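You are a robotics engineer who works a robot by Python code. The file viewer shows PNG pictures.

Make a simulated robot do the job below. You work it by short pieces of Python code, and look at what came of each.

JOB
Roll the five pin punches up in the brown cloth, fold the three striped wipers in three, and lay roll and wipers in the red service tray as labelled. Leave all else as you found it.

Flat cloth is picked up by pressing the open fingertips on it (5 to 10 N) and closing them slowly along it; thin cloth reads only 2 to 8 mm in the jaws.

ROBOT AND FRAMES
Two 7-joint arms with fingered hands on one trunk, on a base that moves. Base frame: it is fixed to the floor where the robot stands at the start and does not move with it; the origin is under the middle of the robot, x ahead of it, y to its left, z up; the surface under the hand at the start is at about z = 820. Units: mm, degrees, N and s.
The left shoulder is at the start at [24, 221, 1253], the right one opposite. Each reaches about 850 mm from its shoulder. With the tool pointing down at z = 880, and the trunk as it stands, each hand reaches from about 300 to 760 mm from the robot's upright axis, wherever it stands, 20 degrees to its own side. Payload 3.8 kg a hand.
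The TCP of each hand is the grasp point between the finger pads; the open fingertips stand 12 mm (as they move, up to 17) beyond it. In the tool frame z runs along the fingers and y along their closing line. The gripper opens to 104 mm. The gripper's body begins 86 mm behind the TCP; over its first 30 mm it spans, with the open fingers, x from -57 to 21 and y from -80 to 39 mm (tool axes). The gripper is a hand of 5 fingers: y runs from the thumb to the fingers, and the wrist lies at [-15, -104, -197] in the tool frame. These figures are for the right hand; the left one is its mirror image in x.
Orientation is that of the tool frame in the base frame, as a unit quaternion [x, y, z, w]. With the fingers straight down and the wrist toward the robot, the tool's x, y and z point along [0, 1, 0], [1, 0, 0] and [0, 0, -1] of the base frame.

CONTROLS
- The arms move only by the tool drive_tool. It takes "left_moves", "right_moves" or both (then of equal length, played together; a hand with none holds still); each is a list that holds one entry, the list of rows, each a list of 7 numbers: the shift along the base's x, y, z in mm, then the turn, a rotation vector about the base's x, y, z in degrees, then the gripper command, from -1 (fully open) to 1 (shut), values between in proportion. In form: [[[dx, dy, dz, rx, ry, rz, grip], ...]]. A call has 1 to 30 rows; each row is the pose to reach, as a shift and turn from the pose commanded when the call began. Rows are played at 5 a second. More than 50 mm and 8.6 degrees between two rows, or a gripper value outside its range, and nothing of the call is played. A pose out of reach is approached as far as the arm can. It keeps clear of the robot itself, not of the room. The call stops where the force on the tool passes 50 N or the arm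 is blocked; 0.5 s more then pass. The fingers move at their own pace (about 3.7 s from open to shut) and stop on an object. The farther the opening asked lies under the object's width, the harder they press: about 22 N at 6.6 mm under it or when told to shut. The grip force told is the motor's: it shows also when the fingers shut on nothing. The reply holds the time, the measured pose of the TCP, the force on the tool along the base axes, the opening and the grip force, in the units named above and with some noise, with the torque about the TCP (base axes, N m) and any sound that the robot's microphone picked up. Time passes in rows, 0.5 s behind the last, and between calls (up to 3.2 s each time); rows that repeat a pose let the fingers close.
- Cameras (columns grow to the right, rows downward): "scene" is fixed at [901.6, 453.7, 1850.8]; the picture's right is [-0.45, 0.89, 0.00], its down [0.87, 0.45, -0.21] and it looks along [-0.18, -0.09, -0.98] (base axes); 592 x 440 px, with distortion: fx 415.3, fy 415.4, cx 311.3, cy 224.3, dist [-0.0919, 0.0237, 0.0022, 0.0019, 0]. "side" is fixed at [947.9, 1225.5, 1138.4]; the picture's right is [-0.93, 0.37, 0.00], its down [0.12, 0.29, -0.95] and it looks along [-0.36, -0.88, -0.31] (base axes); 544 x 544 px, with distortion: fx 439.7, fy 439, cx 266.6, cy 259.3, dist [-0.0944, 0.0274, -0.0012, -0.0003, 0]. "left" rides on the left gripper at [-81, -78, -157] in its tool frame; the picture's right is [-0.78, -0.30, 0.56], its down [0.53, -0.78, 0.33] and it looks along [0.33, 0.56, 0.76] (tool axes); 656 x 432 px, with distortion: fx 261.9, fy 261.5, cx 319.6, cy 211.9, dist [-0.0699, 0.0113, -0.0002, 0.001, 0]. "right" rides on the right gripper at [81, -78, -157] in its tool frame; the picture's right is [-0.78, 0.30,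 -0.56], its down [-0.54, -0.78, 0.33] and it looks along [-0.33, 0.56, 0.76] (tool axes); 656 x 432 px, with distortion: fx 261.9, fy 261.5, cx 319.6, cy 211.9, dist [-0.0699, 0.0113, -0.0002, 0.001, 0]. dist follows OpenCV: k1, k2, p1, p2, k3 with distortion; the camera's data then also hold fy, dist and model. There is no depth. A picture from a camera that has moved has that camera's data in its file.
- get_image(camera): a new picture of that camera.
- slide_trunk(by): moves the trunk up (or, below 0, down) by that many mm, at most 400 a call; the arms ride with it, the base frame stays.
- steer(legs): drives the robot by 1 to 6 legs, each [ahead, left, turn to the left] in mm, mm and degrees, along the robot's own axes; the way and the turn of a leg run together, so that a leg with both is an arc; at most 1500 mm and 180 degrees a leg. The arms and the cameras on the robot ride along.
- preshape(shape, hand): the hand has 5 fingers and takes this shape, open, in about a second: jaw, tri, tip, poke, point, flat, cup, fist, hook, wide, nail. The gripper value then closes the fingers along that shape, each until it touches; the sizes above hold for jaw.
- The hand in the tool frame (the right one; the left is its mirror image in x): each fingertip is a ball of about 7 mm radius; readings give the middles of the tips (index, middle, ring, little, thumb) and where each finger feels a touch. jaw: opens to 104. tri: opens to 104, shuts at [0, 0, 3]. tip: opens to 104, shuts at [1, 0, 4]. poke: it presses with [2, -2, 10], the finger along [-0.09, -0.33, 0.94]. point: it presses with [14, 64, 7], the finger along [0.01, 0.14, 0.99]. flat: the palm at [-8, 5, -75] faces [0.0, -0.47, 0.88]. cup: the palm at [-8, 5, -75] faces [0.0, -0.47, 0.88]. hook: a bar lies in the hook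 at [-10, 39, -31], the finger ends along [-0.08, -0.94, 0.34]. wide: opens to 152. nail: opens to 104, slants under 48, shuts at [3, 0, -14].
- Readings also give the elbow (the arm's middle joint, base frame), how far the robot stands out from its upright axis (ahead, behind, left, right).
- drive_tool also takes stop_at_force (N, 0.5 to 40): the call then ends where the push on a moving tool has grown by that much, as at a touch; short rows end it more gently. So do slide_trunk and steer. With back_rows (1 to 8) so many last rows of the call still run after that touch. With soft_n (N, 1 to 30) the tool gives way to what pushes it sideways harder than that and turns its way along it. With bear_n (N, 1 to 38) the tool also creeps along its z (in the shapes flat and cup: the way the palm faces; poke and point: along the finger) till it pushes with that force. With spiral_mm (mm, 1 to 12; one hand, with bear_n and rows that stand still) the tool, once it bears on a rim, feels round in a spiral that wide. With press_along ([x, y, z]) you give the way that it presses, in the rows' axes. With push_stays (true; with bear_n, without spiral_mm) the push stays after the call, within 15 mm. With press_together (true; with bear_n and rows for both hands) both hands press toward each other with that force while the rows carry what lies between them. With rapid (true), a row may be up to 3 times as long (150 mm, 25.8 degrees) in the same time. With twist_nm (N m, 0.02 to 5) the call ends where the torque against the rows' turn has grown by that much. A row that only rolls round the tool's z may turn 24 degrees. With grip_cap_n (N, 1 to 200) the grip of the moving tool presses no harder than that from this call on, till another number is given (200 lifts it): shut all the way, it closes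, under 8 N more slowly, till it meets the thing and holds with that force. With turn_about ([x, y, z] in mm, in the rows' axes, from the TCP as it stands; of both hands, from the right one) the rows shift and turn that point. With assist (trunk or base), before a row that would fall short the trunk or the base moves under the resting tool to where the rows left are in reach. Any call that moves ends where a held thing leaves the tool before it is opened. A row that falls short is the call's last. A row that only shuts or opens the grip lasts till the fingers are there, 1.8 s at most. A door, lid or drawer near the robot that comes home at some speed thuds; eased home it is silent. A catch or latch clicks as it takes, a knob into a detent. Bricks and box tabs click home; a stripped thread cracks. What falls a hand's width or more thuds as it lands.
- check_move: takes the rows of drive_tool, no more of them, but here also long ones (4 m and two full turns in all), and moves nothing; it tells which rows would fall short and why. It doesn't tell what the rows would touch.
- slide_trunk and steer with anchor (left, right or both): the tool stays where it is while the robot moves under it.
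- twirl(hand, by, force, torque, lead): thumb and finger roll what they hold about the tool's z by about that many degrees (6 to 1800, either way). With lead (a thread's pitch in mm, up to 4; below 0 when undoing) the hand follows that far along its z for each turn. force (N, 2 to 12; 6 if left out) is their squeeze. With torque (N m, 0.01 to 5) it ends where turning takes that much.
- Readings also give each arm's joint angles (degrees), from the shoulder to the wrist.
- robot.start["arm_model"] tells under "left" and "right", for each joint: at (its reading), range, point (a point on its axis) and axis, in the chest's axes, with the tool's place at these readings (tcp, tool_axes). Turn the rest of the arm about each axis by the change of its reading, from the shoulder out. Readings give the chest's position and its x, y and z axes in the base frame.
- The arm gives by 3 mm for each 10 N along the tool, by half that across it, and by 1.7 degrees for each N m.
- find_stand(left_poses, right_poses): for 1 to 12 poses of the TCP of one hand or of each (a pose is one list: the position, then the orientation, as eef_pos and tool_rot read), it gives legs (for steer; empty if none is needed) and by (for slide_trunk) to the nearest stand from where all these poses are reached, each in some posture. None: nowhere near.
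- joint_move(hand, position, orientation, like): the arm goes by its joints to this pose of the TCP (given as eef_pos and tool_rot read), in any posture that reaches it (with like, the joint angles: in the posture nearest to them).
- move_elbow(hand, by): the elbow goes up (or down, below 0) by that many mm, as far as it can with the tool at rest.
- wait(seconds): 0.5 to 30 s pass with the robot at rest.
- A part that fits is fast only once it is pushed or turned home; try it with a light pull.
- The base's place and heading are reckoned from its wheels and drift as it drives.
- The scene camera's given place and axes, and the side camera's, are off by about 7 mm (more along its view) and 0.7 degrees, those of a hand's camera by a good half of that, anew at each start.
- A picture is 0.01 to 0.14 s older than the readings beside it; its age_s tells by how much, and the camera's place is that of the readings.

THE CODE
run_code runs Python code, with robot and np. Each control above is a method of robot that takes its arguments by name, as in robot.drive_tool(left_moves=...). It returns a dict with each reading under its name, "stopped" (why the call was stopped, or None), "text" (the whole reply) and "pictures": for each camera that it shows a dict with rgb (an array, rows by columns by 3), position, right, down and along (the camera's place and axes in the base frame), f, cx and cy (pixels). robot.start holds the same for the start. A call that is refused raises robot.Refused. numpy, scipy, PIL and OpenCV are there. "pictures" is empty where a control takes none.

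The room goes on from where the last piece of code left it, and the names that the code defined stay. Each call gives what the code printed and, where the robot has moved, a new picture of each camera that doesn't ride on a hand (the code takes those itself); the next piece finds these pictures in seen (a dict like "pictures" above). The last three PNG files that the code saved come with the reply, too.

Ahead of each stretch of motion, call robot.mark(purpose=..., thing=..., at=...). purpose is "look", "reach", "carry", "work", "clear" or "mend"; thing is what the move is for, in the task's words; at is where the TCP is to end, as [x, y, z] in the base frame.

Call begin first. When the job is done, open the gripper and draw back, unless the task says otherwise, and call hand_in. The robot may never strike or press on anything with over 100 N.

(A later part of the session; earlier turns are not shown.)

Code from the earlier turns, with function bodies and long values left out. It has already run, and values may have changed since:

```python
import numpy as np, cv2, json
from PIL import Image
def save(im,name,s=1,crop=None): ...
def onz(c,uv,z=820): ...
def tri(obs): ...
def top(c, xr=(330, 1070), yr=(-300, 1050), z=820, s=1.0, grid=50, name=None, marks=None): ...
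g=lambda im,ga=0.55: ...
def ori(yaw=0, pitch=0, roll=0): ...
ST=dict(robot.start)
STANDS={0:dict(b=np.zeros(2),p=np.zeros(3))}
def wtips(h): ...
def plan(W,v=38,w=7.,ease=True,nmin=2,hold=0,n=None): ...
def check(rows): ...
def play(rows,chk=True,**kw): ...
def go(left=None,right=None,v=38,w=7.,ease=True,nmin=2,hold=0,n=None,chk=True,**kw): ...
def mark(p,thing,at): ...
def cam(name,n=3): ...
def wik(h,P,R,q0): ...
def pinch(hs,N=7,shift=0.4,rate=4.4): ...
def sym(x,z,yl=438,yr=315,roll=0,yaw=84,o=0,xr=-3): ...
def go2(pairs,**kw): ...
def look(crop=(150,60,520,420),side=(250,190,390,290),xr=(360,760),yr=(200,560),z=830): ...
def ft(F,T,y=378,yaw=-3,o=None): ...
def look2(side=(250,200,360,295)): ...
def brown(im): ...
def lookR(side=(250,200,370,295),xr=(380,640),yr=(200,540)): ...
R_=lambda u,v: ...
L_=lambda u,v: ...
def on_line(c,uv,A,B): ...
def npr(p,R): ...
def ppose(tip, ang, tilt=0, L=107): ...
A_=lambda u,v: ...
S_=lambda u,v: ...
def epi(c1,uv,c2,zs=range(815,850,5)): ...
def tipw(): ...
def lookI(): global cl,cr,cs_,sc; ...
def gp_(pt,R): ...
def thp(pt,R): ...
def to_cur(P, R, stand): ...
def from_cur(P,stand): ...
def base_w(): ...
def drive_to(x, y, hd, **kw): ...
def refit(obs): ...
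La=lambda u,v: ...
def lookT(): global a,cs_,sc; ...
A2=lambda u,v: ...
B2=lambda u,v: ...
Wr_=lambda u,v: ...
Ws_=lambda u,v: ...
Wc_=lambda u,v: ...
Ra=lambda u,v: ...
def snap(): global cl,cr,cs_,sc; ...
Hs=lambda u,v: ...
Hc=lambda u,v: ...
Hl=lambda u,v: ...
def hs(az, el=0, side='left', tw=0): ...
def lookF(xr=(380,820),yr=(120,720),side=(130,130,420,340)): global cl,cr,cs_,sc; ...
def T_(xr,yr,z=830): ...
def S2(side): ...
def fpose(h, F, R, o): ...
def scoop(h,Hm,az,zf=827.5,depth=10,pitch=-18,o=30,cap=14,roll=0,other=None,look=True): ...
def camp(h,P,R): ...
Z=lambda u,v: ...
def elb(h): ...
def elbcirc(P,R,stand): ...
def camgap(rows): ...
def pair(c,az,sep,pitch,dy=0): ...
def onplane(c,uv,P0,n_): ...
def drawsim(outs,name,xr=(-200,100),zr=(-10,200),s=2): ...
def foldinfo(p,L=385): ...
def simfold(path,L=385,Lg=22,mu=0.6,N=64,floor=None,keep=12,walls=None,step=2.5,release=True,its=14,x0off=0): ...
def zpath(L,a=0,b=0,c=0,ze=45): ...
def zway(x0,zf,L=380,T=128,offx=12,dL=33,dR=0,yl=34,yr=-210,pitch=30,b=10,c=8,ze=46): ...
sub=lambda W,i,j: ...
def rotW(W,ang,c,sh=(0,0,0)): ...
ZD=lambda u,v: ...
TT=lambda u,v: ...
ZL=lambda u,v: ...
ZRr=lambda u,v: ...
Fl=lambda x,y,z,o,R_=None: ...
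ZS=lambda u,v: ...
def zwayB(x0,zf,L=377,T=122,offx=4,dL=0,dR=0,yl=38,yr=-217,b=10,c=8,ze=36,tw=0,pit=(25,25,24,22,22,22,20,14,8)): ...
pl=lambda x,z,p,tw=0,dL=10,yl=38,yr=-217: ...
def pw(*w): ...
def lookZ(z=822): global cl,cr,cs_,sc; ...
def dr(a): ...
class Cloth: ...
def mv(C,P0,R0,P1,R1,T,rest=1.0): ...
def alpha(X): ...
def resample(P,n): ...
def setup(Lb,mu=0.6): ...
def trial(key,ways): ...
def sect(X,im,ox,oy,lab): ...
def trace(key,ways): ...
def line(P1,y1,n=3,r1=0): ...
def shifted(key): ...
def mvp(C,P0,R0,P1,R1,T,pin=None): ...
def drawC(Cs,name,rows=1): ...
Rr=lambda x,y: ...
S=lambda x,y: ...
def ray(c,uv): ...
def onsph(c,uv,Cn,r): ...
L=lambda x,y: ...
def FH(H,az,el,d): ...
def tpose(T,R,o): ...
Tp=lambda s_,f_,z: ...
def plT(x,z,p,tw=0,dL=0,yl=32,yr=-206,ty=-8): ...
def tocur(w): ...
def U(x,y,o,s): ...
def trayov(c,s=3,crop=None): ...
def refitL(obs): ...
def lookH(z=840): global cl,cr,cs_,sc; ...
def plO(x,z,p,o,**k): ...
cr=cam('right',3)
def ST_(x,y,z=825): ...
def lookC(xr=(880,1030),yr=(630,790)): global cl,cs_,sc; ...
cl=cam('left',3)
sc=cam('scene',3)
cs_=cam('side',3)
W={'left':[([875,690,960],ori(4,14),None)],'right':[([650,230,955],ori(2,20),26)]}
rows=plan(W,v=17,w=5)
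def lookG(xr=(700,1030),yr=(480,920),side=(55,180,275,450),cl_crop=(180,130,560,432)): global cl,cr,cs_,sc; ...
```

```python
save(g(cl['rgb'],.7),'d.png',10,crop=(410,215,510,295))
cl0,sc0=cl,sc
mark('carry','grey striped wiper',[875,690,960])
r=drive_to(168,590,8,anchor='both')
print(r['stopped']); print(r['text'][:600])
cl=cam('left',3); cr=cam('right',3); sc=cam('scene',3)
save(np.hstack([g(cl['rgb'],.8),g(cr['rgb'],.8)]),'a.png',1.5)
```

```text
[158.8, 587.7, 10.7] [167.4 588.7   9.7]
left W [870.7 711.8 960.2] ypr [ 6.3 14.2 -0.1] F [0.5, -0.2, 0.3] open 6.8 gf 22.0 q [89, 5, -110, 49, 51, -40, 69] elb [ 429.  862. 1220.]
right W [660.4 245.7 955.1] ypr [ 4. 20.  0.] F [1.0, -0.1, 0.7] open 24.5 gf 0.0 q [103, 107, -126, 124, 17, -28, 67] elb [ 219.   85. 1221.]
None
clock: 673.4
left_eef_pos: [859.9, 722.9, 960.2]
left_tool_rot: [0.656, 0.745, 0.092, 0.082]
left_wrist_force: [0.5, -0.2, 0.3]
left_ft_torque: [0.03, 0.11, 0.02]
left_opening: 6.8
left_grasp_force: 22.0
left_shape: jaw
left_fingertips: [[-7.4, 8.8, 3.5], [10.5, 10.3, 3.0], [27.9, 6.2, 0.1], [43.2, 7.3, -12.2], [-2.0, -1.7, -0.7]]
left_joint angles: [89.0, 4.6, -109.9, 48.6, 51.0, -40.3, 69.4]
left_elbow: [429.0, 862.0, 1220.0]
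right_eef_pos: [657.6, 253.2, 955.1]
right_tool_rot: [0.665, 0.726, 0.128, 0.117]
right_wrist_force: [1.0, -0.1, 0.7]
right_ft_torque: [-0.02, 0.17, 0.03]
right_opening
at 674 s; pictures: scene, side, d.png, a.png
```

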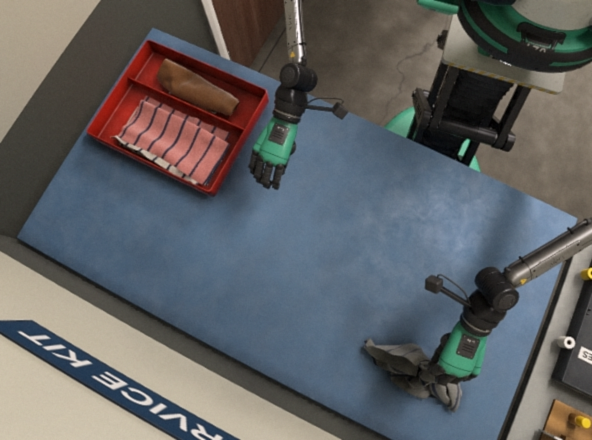

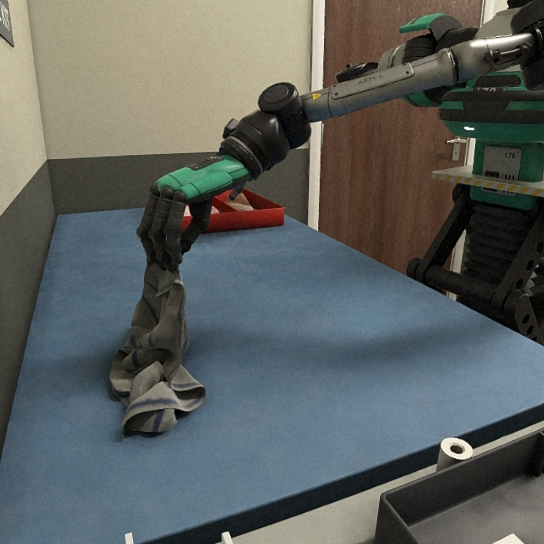

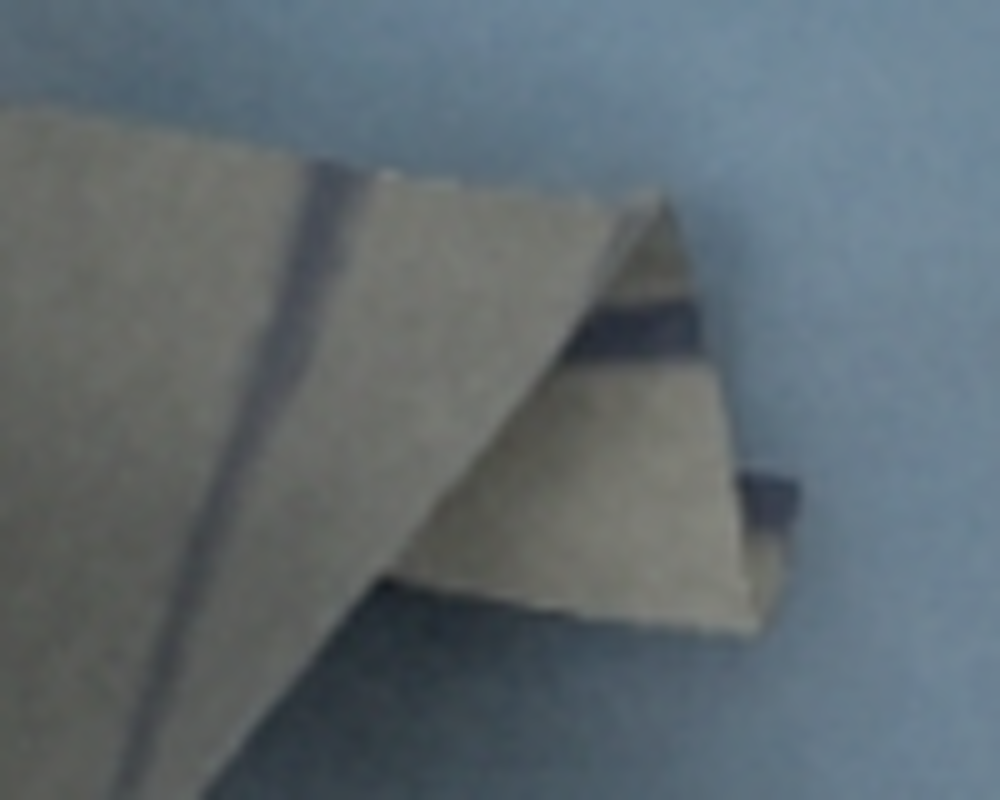

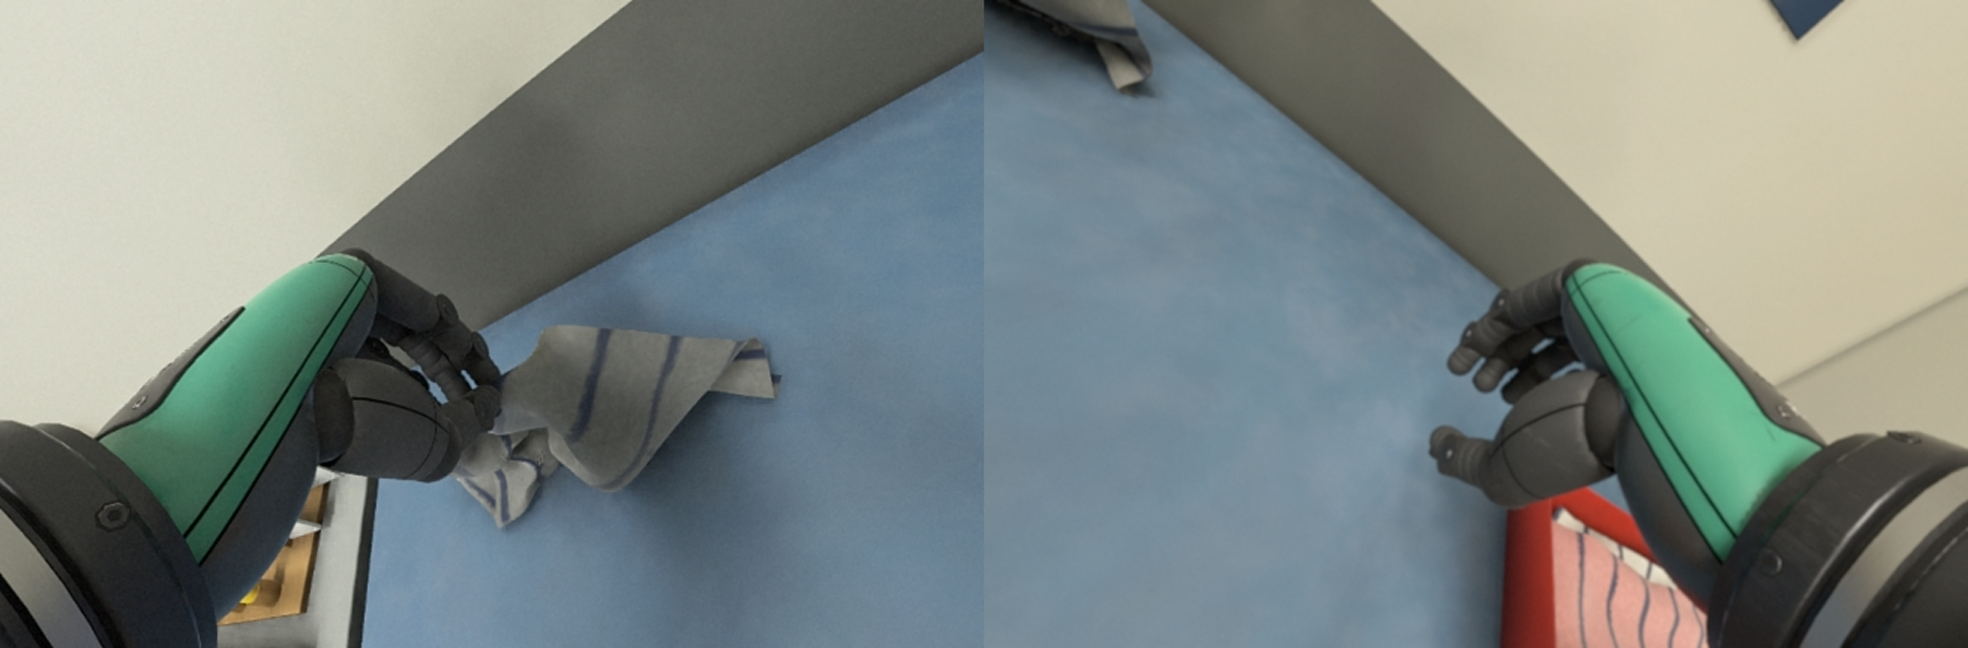

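```python
Image.fromarray(np.hstack([trayov(cr,8,(330,305,430,405))])).save('a.png')
save(g(cl['rgb'],.7),'b.png',10,crop=(450,210,550,290))
u=ST_(900,600).astype(int); print(u)
sc=cam('scene',10)
save(g(sc['rgb'],.7),'c.png',22,crop=(u[0]-15,u[1]-20,u[0]+30,u[1]+25))
cr=cam('right',6)
save(g(cr['rgb'],.7),'d.png',10,crop=(30,0,140,80))
Image.fromarray(np.hstack([np.array(Image.open('a.png')),np.array(Image.open('d.png'))])).save('a.png')
```

```text
[366 344]
at 674 s; pictures: c.png, d.png, a.png
```

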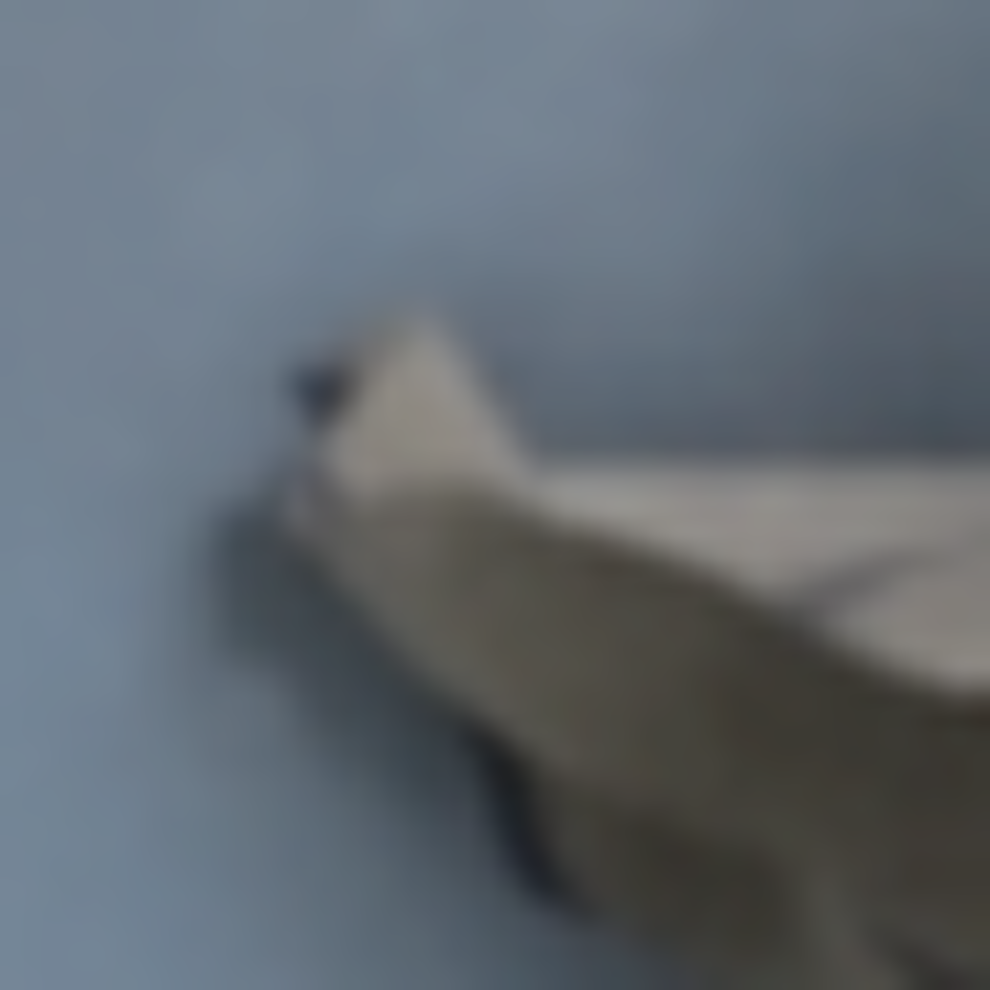

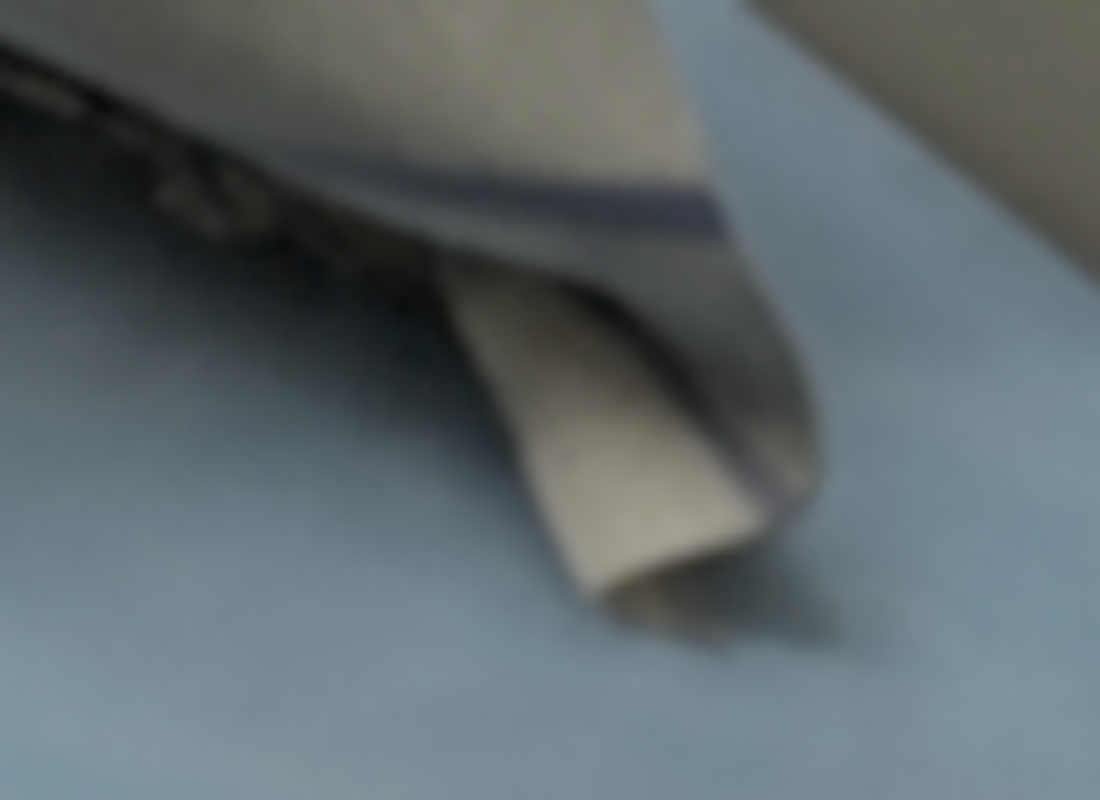

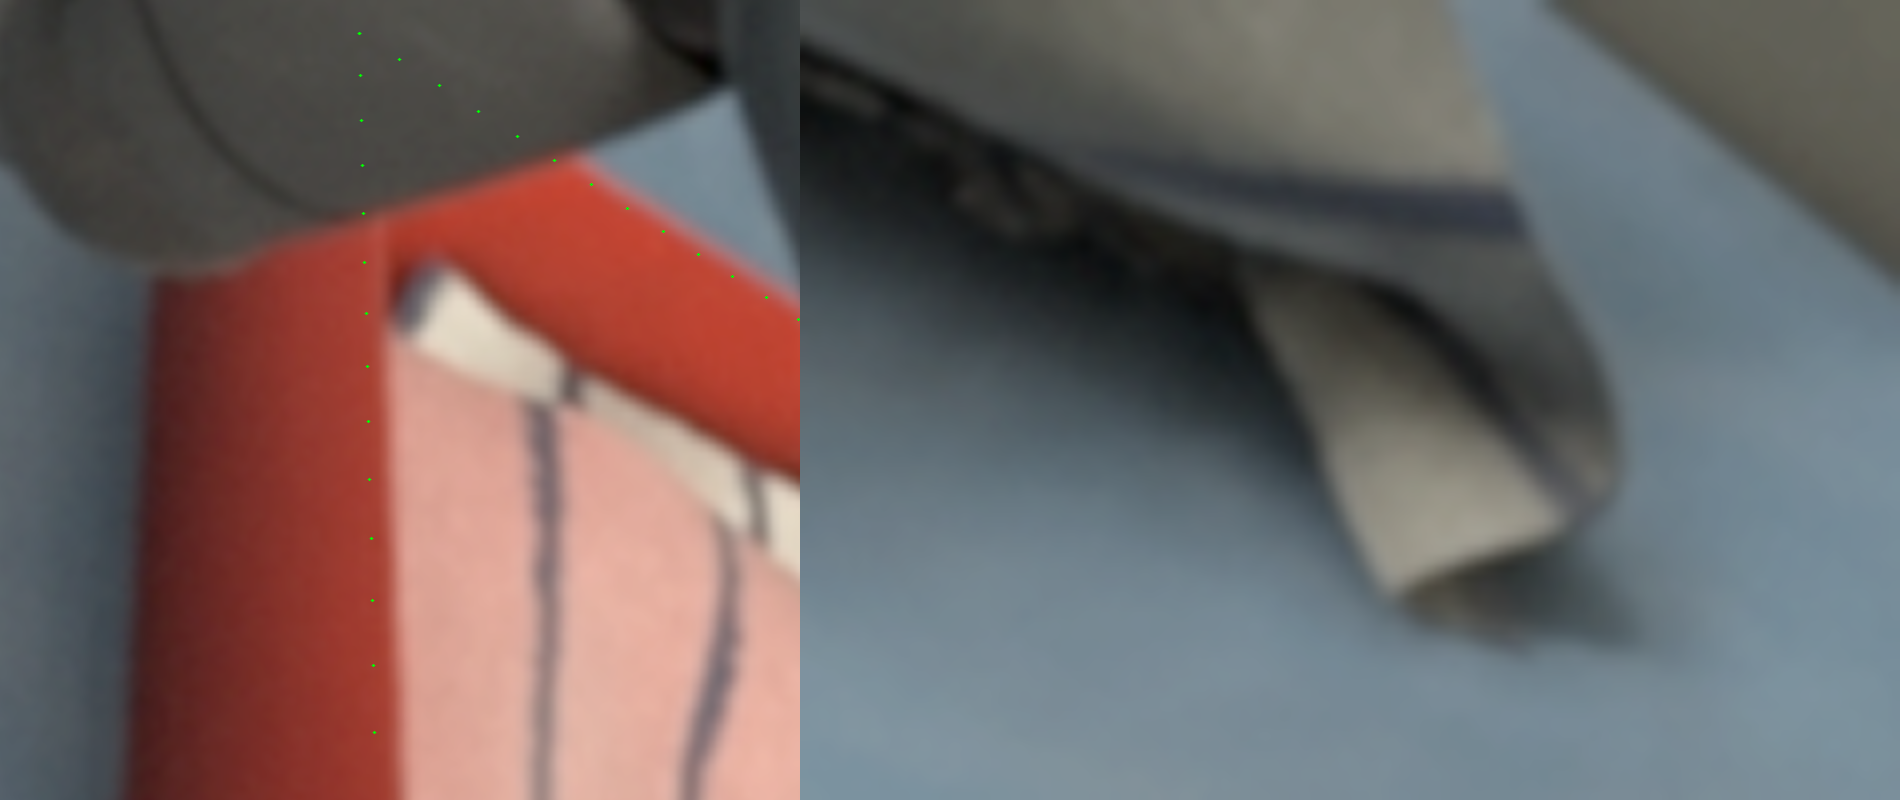

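```python
oR=(330,305)
x=refitL([(cr,U(383,260,oR,8),872,1,97),(cr,U(400,780,oR,8),872,1,97),(cr,U(590,165,oR,8),872,0,741),(cr,U(790,300,oR,8),872,0,741)])
STANDS[max(STANDS)]['p']=STANDS[max(STANDS)]['p']+x
W={'left':[([800,690,985],ori(12,18),None),([715,670,990],ori(20,20),None)],'right':[([665,300,955],ori(14,22),26),([680,370,945],ori(28,24),26)]}
rows=plan(W,v=17,w=5)
print(len(rows['left']),check(rows),camgap(rows))
mark('work','spread the grey striped wiper',[715,670,990])
r=play(rows)
lookG(xr=(620,980),yr=(460,900),side=(70,170,330,450))
```

```text
[[703.3  92.9 872. ]
 [633.1  92.5 872. ]
 [744.8  38.9 872. ]
 [743.9 -17.  872. ]]
corr [-3.6  4.1  0. ] res [ 0.2 -0.2  0.5 -0.5  0.1]
12 every row is in reach (array([379., 364., 347., 329., 312., 295., 278., 262., 245., 228., 212., 207.]), array([505., 487., 467., 446., 426., 407., 387., 367., 347., 328., 311., 305.]))
  > left joints allow a turn about the tool's z of: [70.0, -110.0]
  > right joints allow a turn about the tool's z of: [130.0, 0.0]
left W [715.4 670.2 989.5] ypr [19.9 20.  -0. ] F [0.4, -0.3, 0.4] open 6.5 gf 22.2 q [97, 14, -112, 96, 33, -80, 108] elb [ 418.  908. 1257.]
right W [680.7 370.6 945.2] ypr [27.9 24.2 -0.1] F [0.9, 0.0, 0.9] open 24.5 gf 0.0 q [106, 90, -133, 120, -1, -14, 81] elb [ 302.   95. 1233.]
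at 677 s; pictures: scene, side, a.png, b.png, c.png
```

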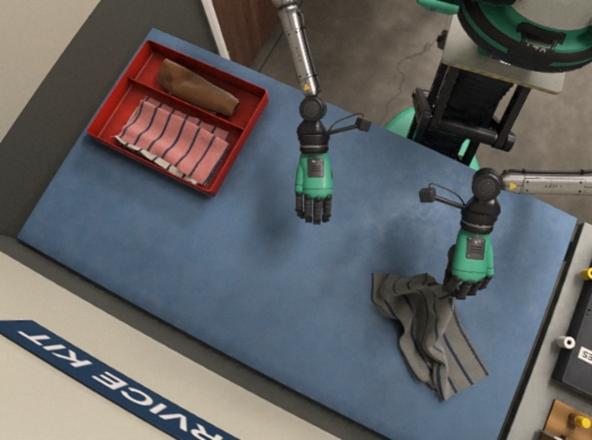

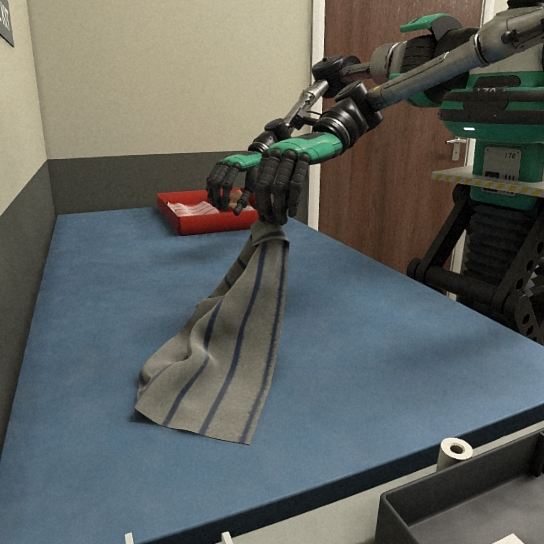

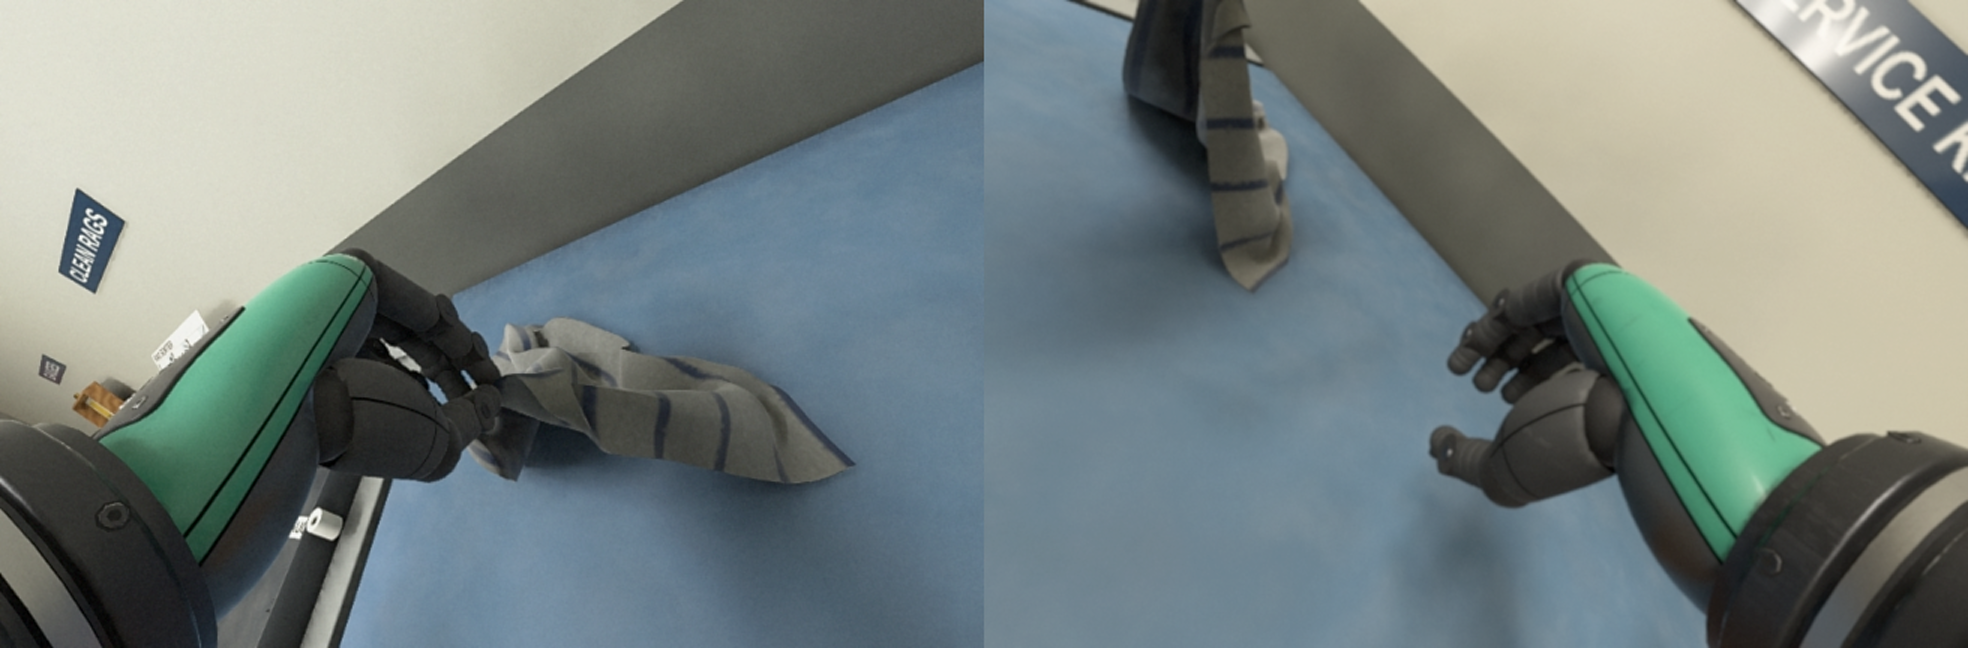

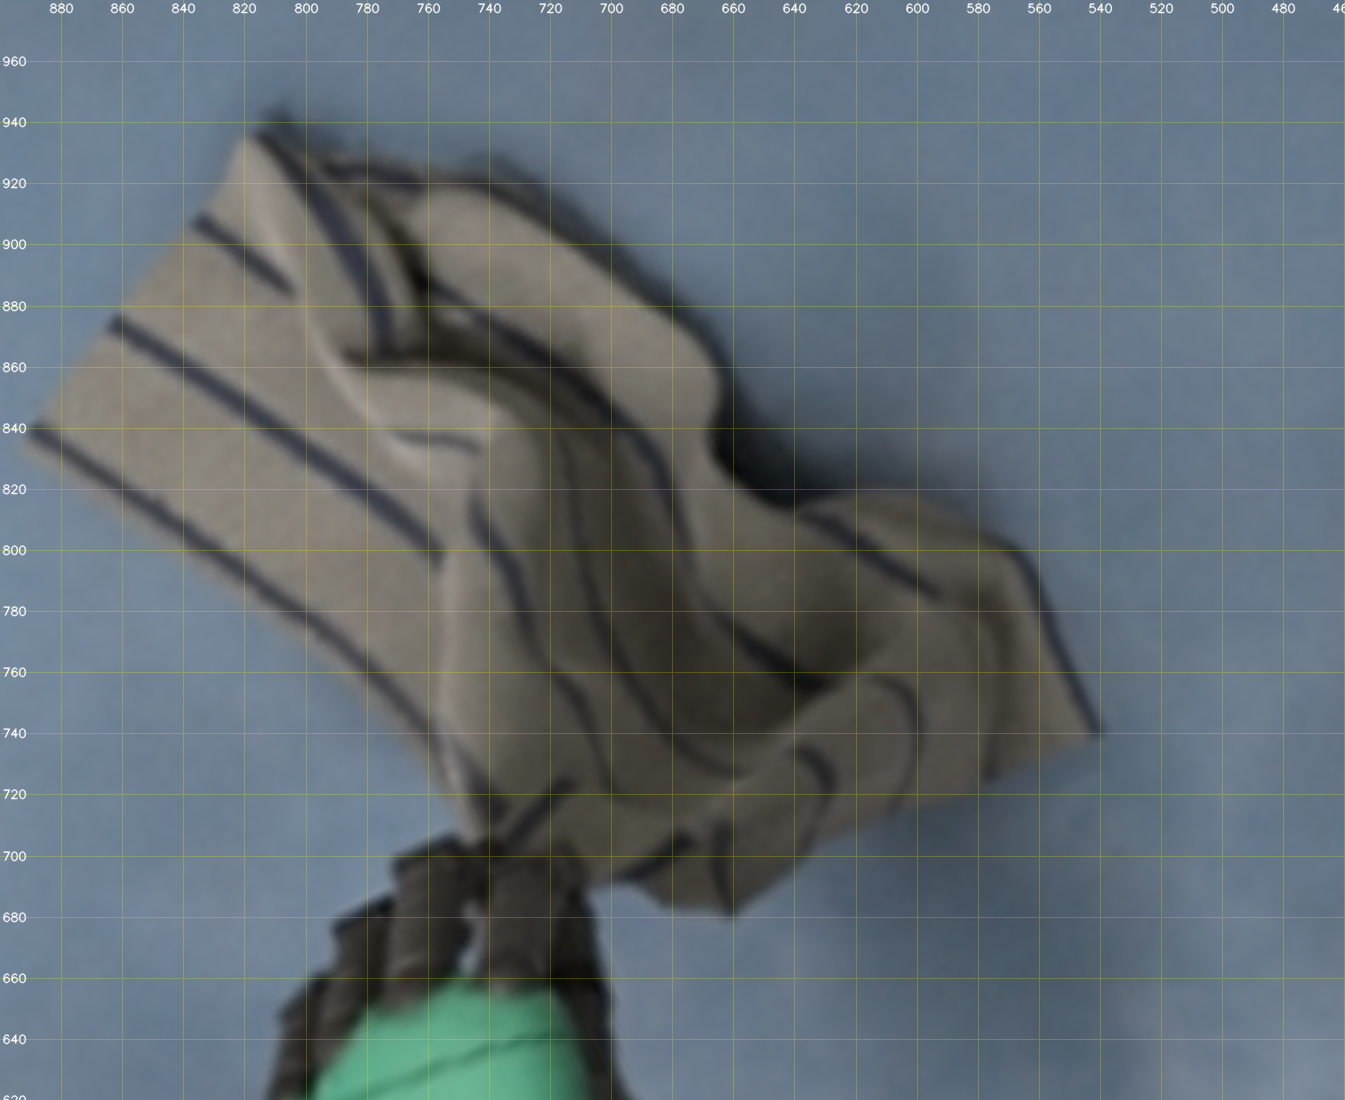

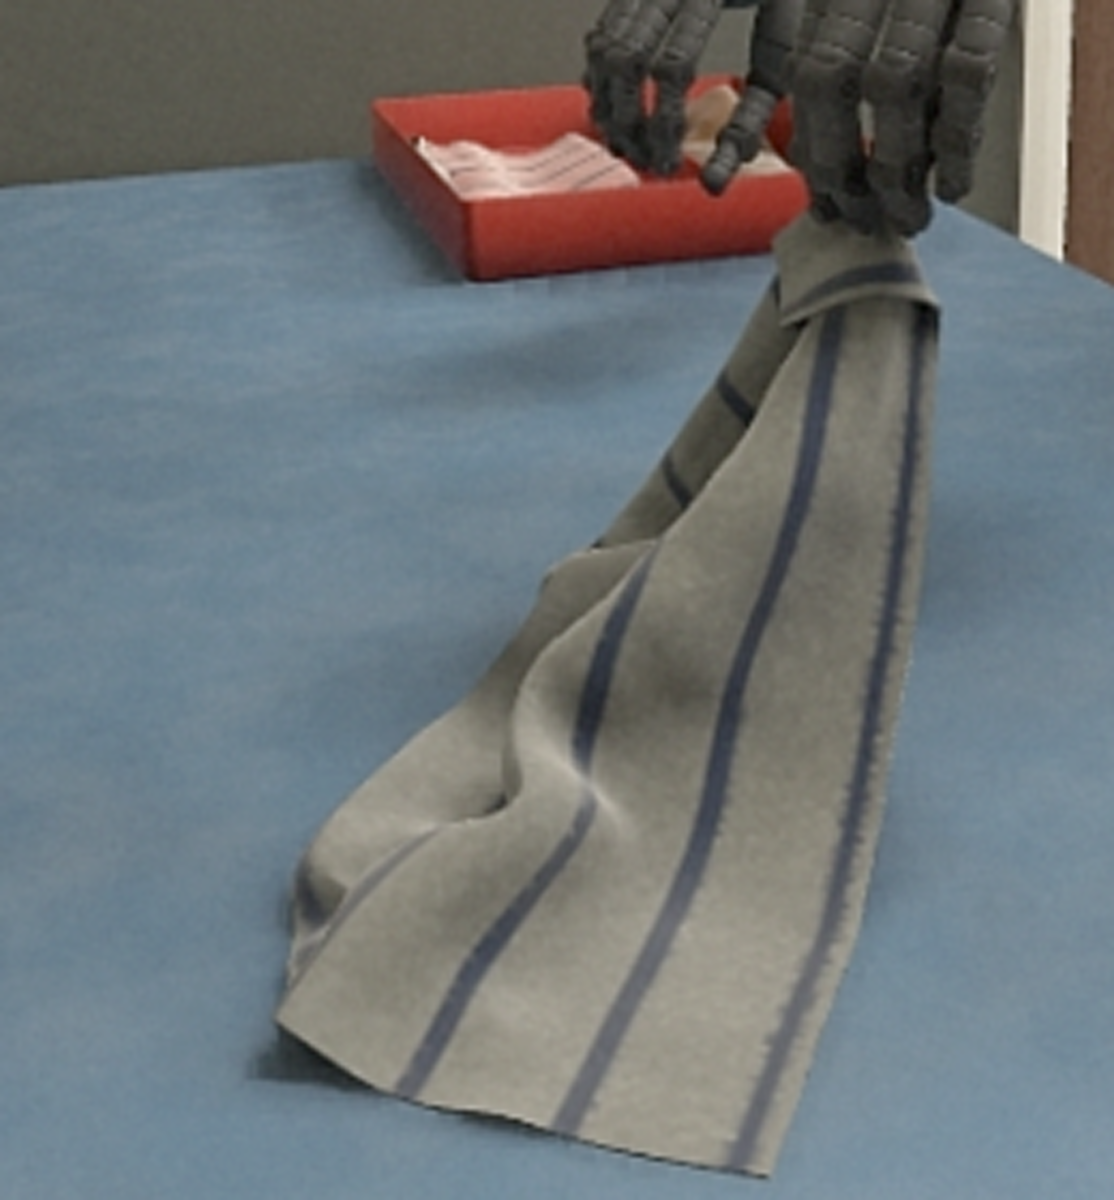

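```python
cl=cam('left',5); cr=cam('right',5)
save(g(cl['rgb'],.7),'a.png',8,crop=(440,230,600,350))
save(g(cr['rgb'],.7),'b.png',8,crop=(120,90,240,210))
print(cl['position'],cr['position'])
```

```text
[ 626.8  552.3 1110.2] [ 524.   383.  1057.7]
at 677 s; pictures: a.png, b.png
```

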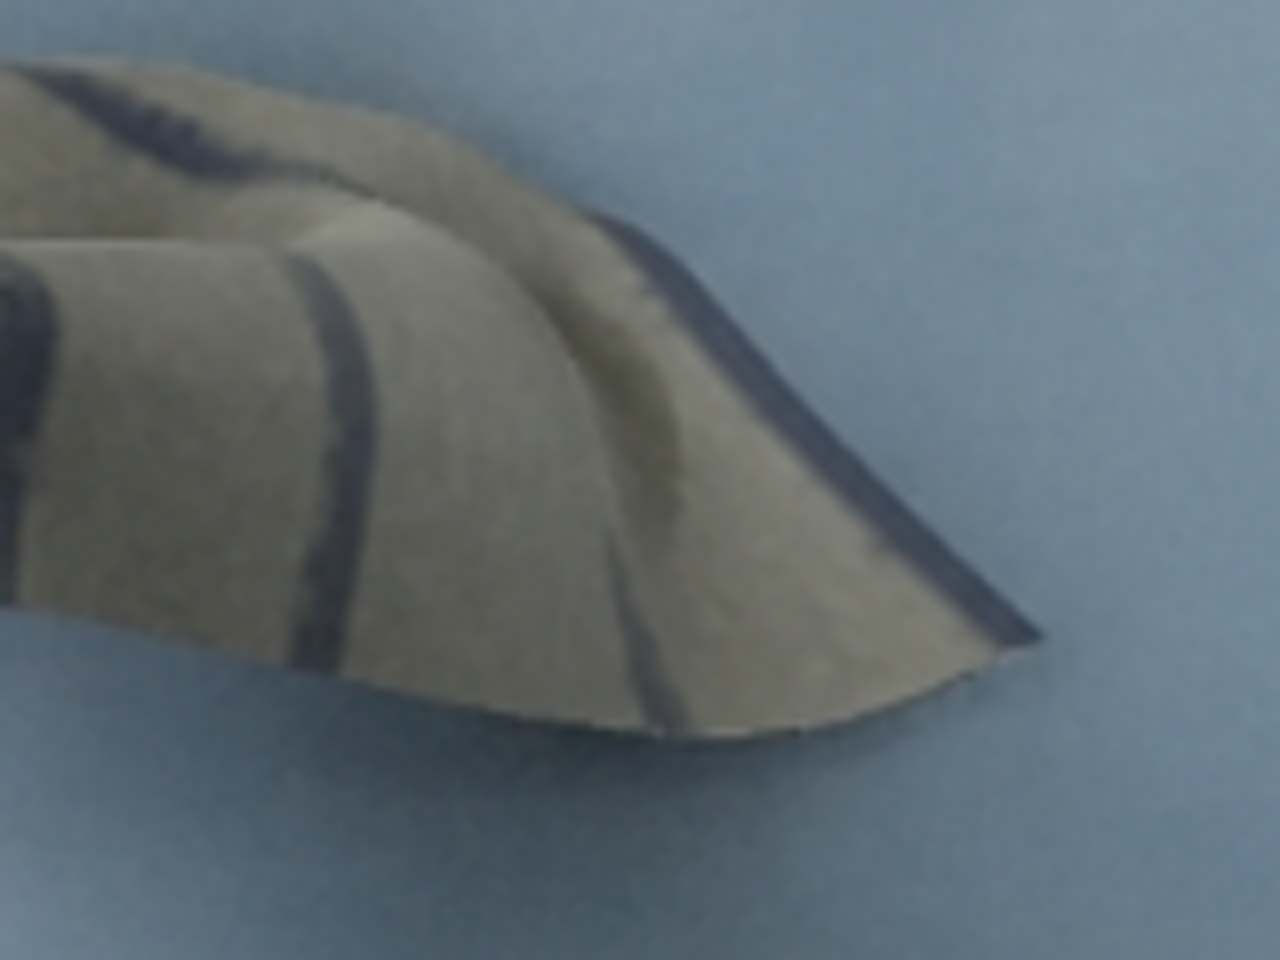

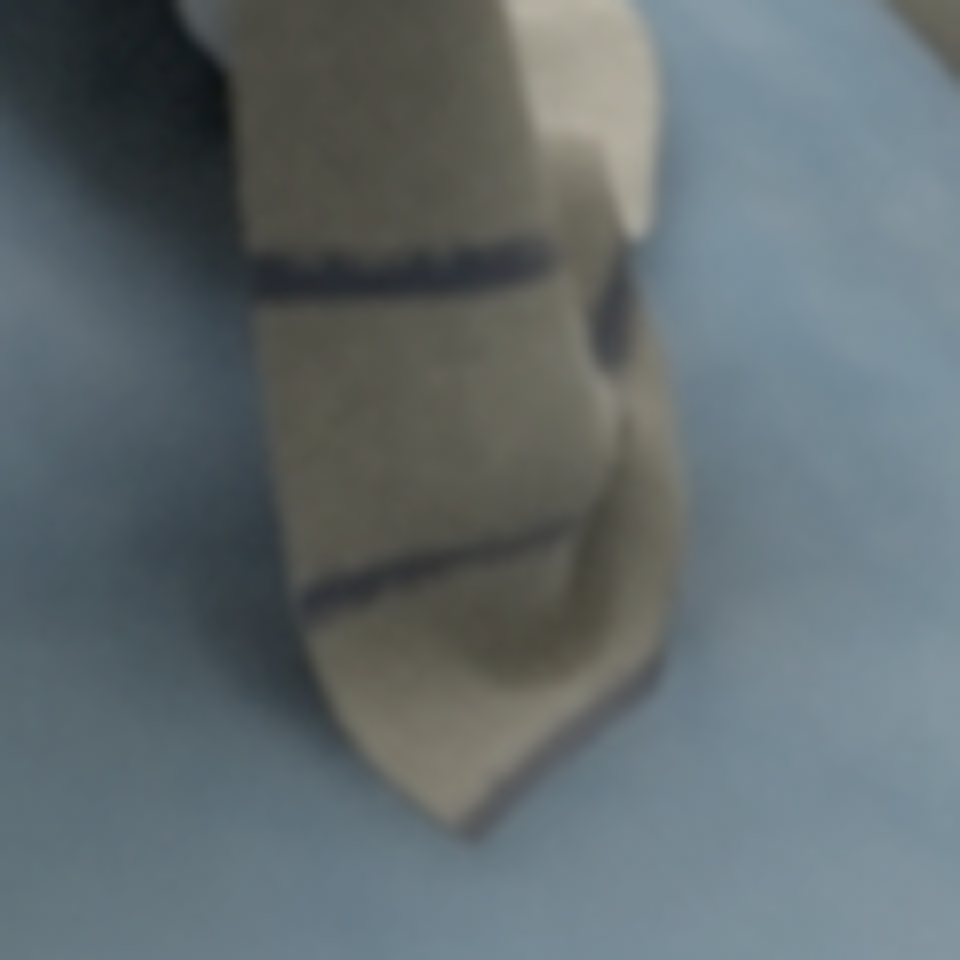

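```python
oL=(440,230);oR=(120,90)
for k,a_,b_ in [('B1',(1047,636),(472,840)),('s6',(672,735),(302,608)),('s5',(314,672),(250,280)),('eB',(655,235),(665,665))]:
    print(k,tri([(cl,U(*a_,oL,8)),(cr,U(*b_,oR,8))]))
print(onz(cl,U(1047,636,oL,8),818),onz(cr,U(472,840,oR,8),818))
```

```text
B1 (array([732.2, 535.7, 822.4]), [array([ 0.1, -0.3]), array([-0.3, -0. ])])
s6 (array([720. , 570.5, 838.1]), [array([ 0.4, -0.9]), array([-0.8, -0.1])])
s5 (array([716.2, 597.6, 874.2]), [array([ 0.3, -0.6]), array([-0.5, -0.1])])
eB (array([784.7, 558.7, 826.4]), [array([ 0.2, -0.6]), array([-0.5, -0. ])])
[733.5 535.6 818. ] [736.4 538.5 818. ]
at 677 s; pictures: none, as the robot has not moved
```

```python
az=21; Rr=ori(az,34,28); n_=np.r_[np.cos(np.radians(az)),np.sin(np.radians(az)),0]
H=np.array([727,551,827.5])
P1=tpose(H-22*n_+[0,0,5],Rr,26)
W={'left':[([715,671,993],None,None),([715,672,998],None,None)],'right':[(P1+[-14,-45,50],ori(az+2,31,20),26),(P1,Rr,26)]}
rows=plan(W,v=20,w=5)
print(len(rows['left']),check(rows),camgap(rows))
mark('reach','grey striped wiper second corner',tpose(H,Rr,26))
r=play(rows)
cl=cam('left',4); cr=cam('right',4); cs_=cam('side',2)
save(g(cl['rgb'],.7),'a.png',7,crop=(440,220,620,380))
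save(g(cr['rgb'],.7),'b.png',5,crop=(170,150,410,380))
print(wtips('right'))
```

```text
12 every row is in reach (array([201., 186., 173., 161., 153., 146., 143., 142., 147., 156., 168., 172.]), array([298., 280., 261., 244., 230., 217., 206., 198., 194., 194., 199., 201.]))
  > left joints allow a turn about the tool's z of: [70.0, -110.0]
  > right joints allow a turn about the tool's z of: [240.0, -20.0]
left W [715.  671.8 997.6] ypr [19.9 19.9  0.1] F [0.7, -0.1, 0.4] open 6.5 gf 22.1 q [97, 14, -111, 97, 34, -80, 108] elb [ 417.  911. 1260.]
right W [722.3 541.7 844.3] ypr [21.3 33.8 27.9] F [0.8, -0.1, 0.8] open 24.8 gf 0.0 q [63, 53, -107, 95, -52, -36, 161] elb [ 429.  196. 1141.]
[[738.5 550.  853.6]
 [743.8 535.7 845.3]
 [748.8 520.4 840.7]
 [751.2 500.3 844.5]
 [705.9 541.6 830.9]]
at 680 s; pictures: scene, side, a.png, b.png
```

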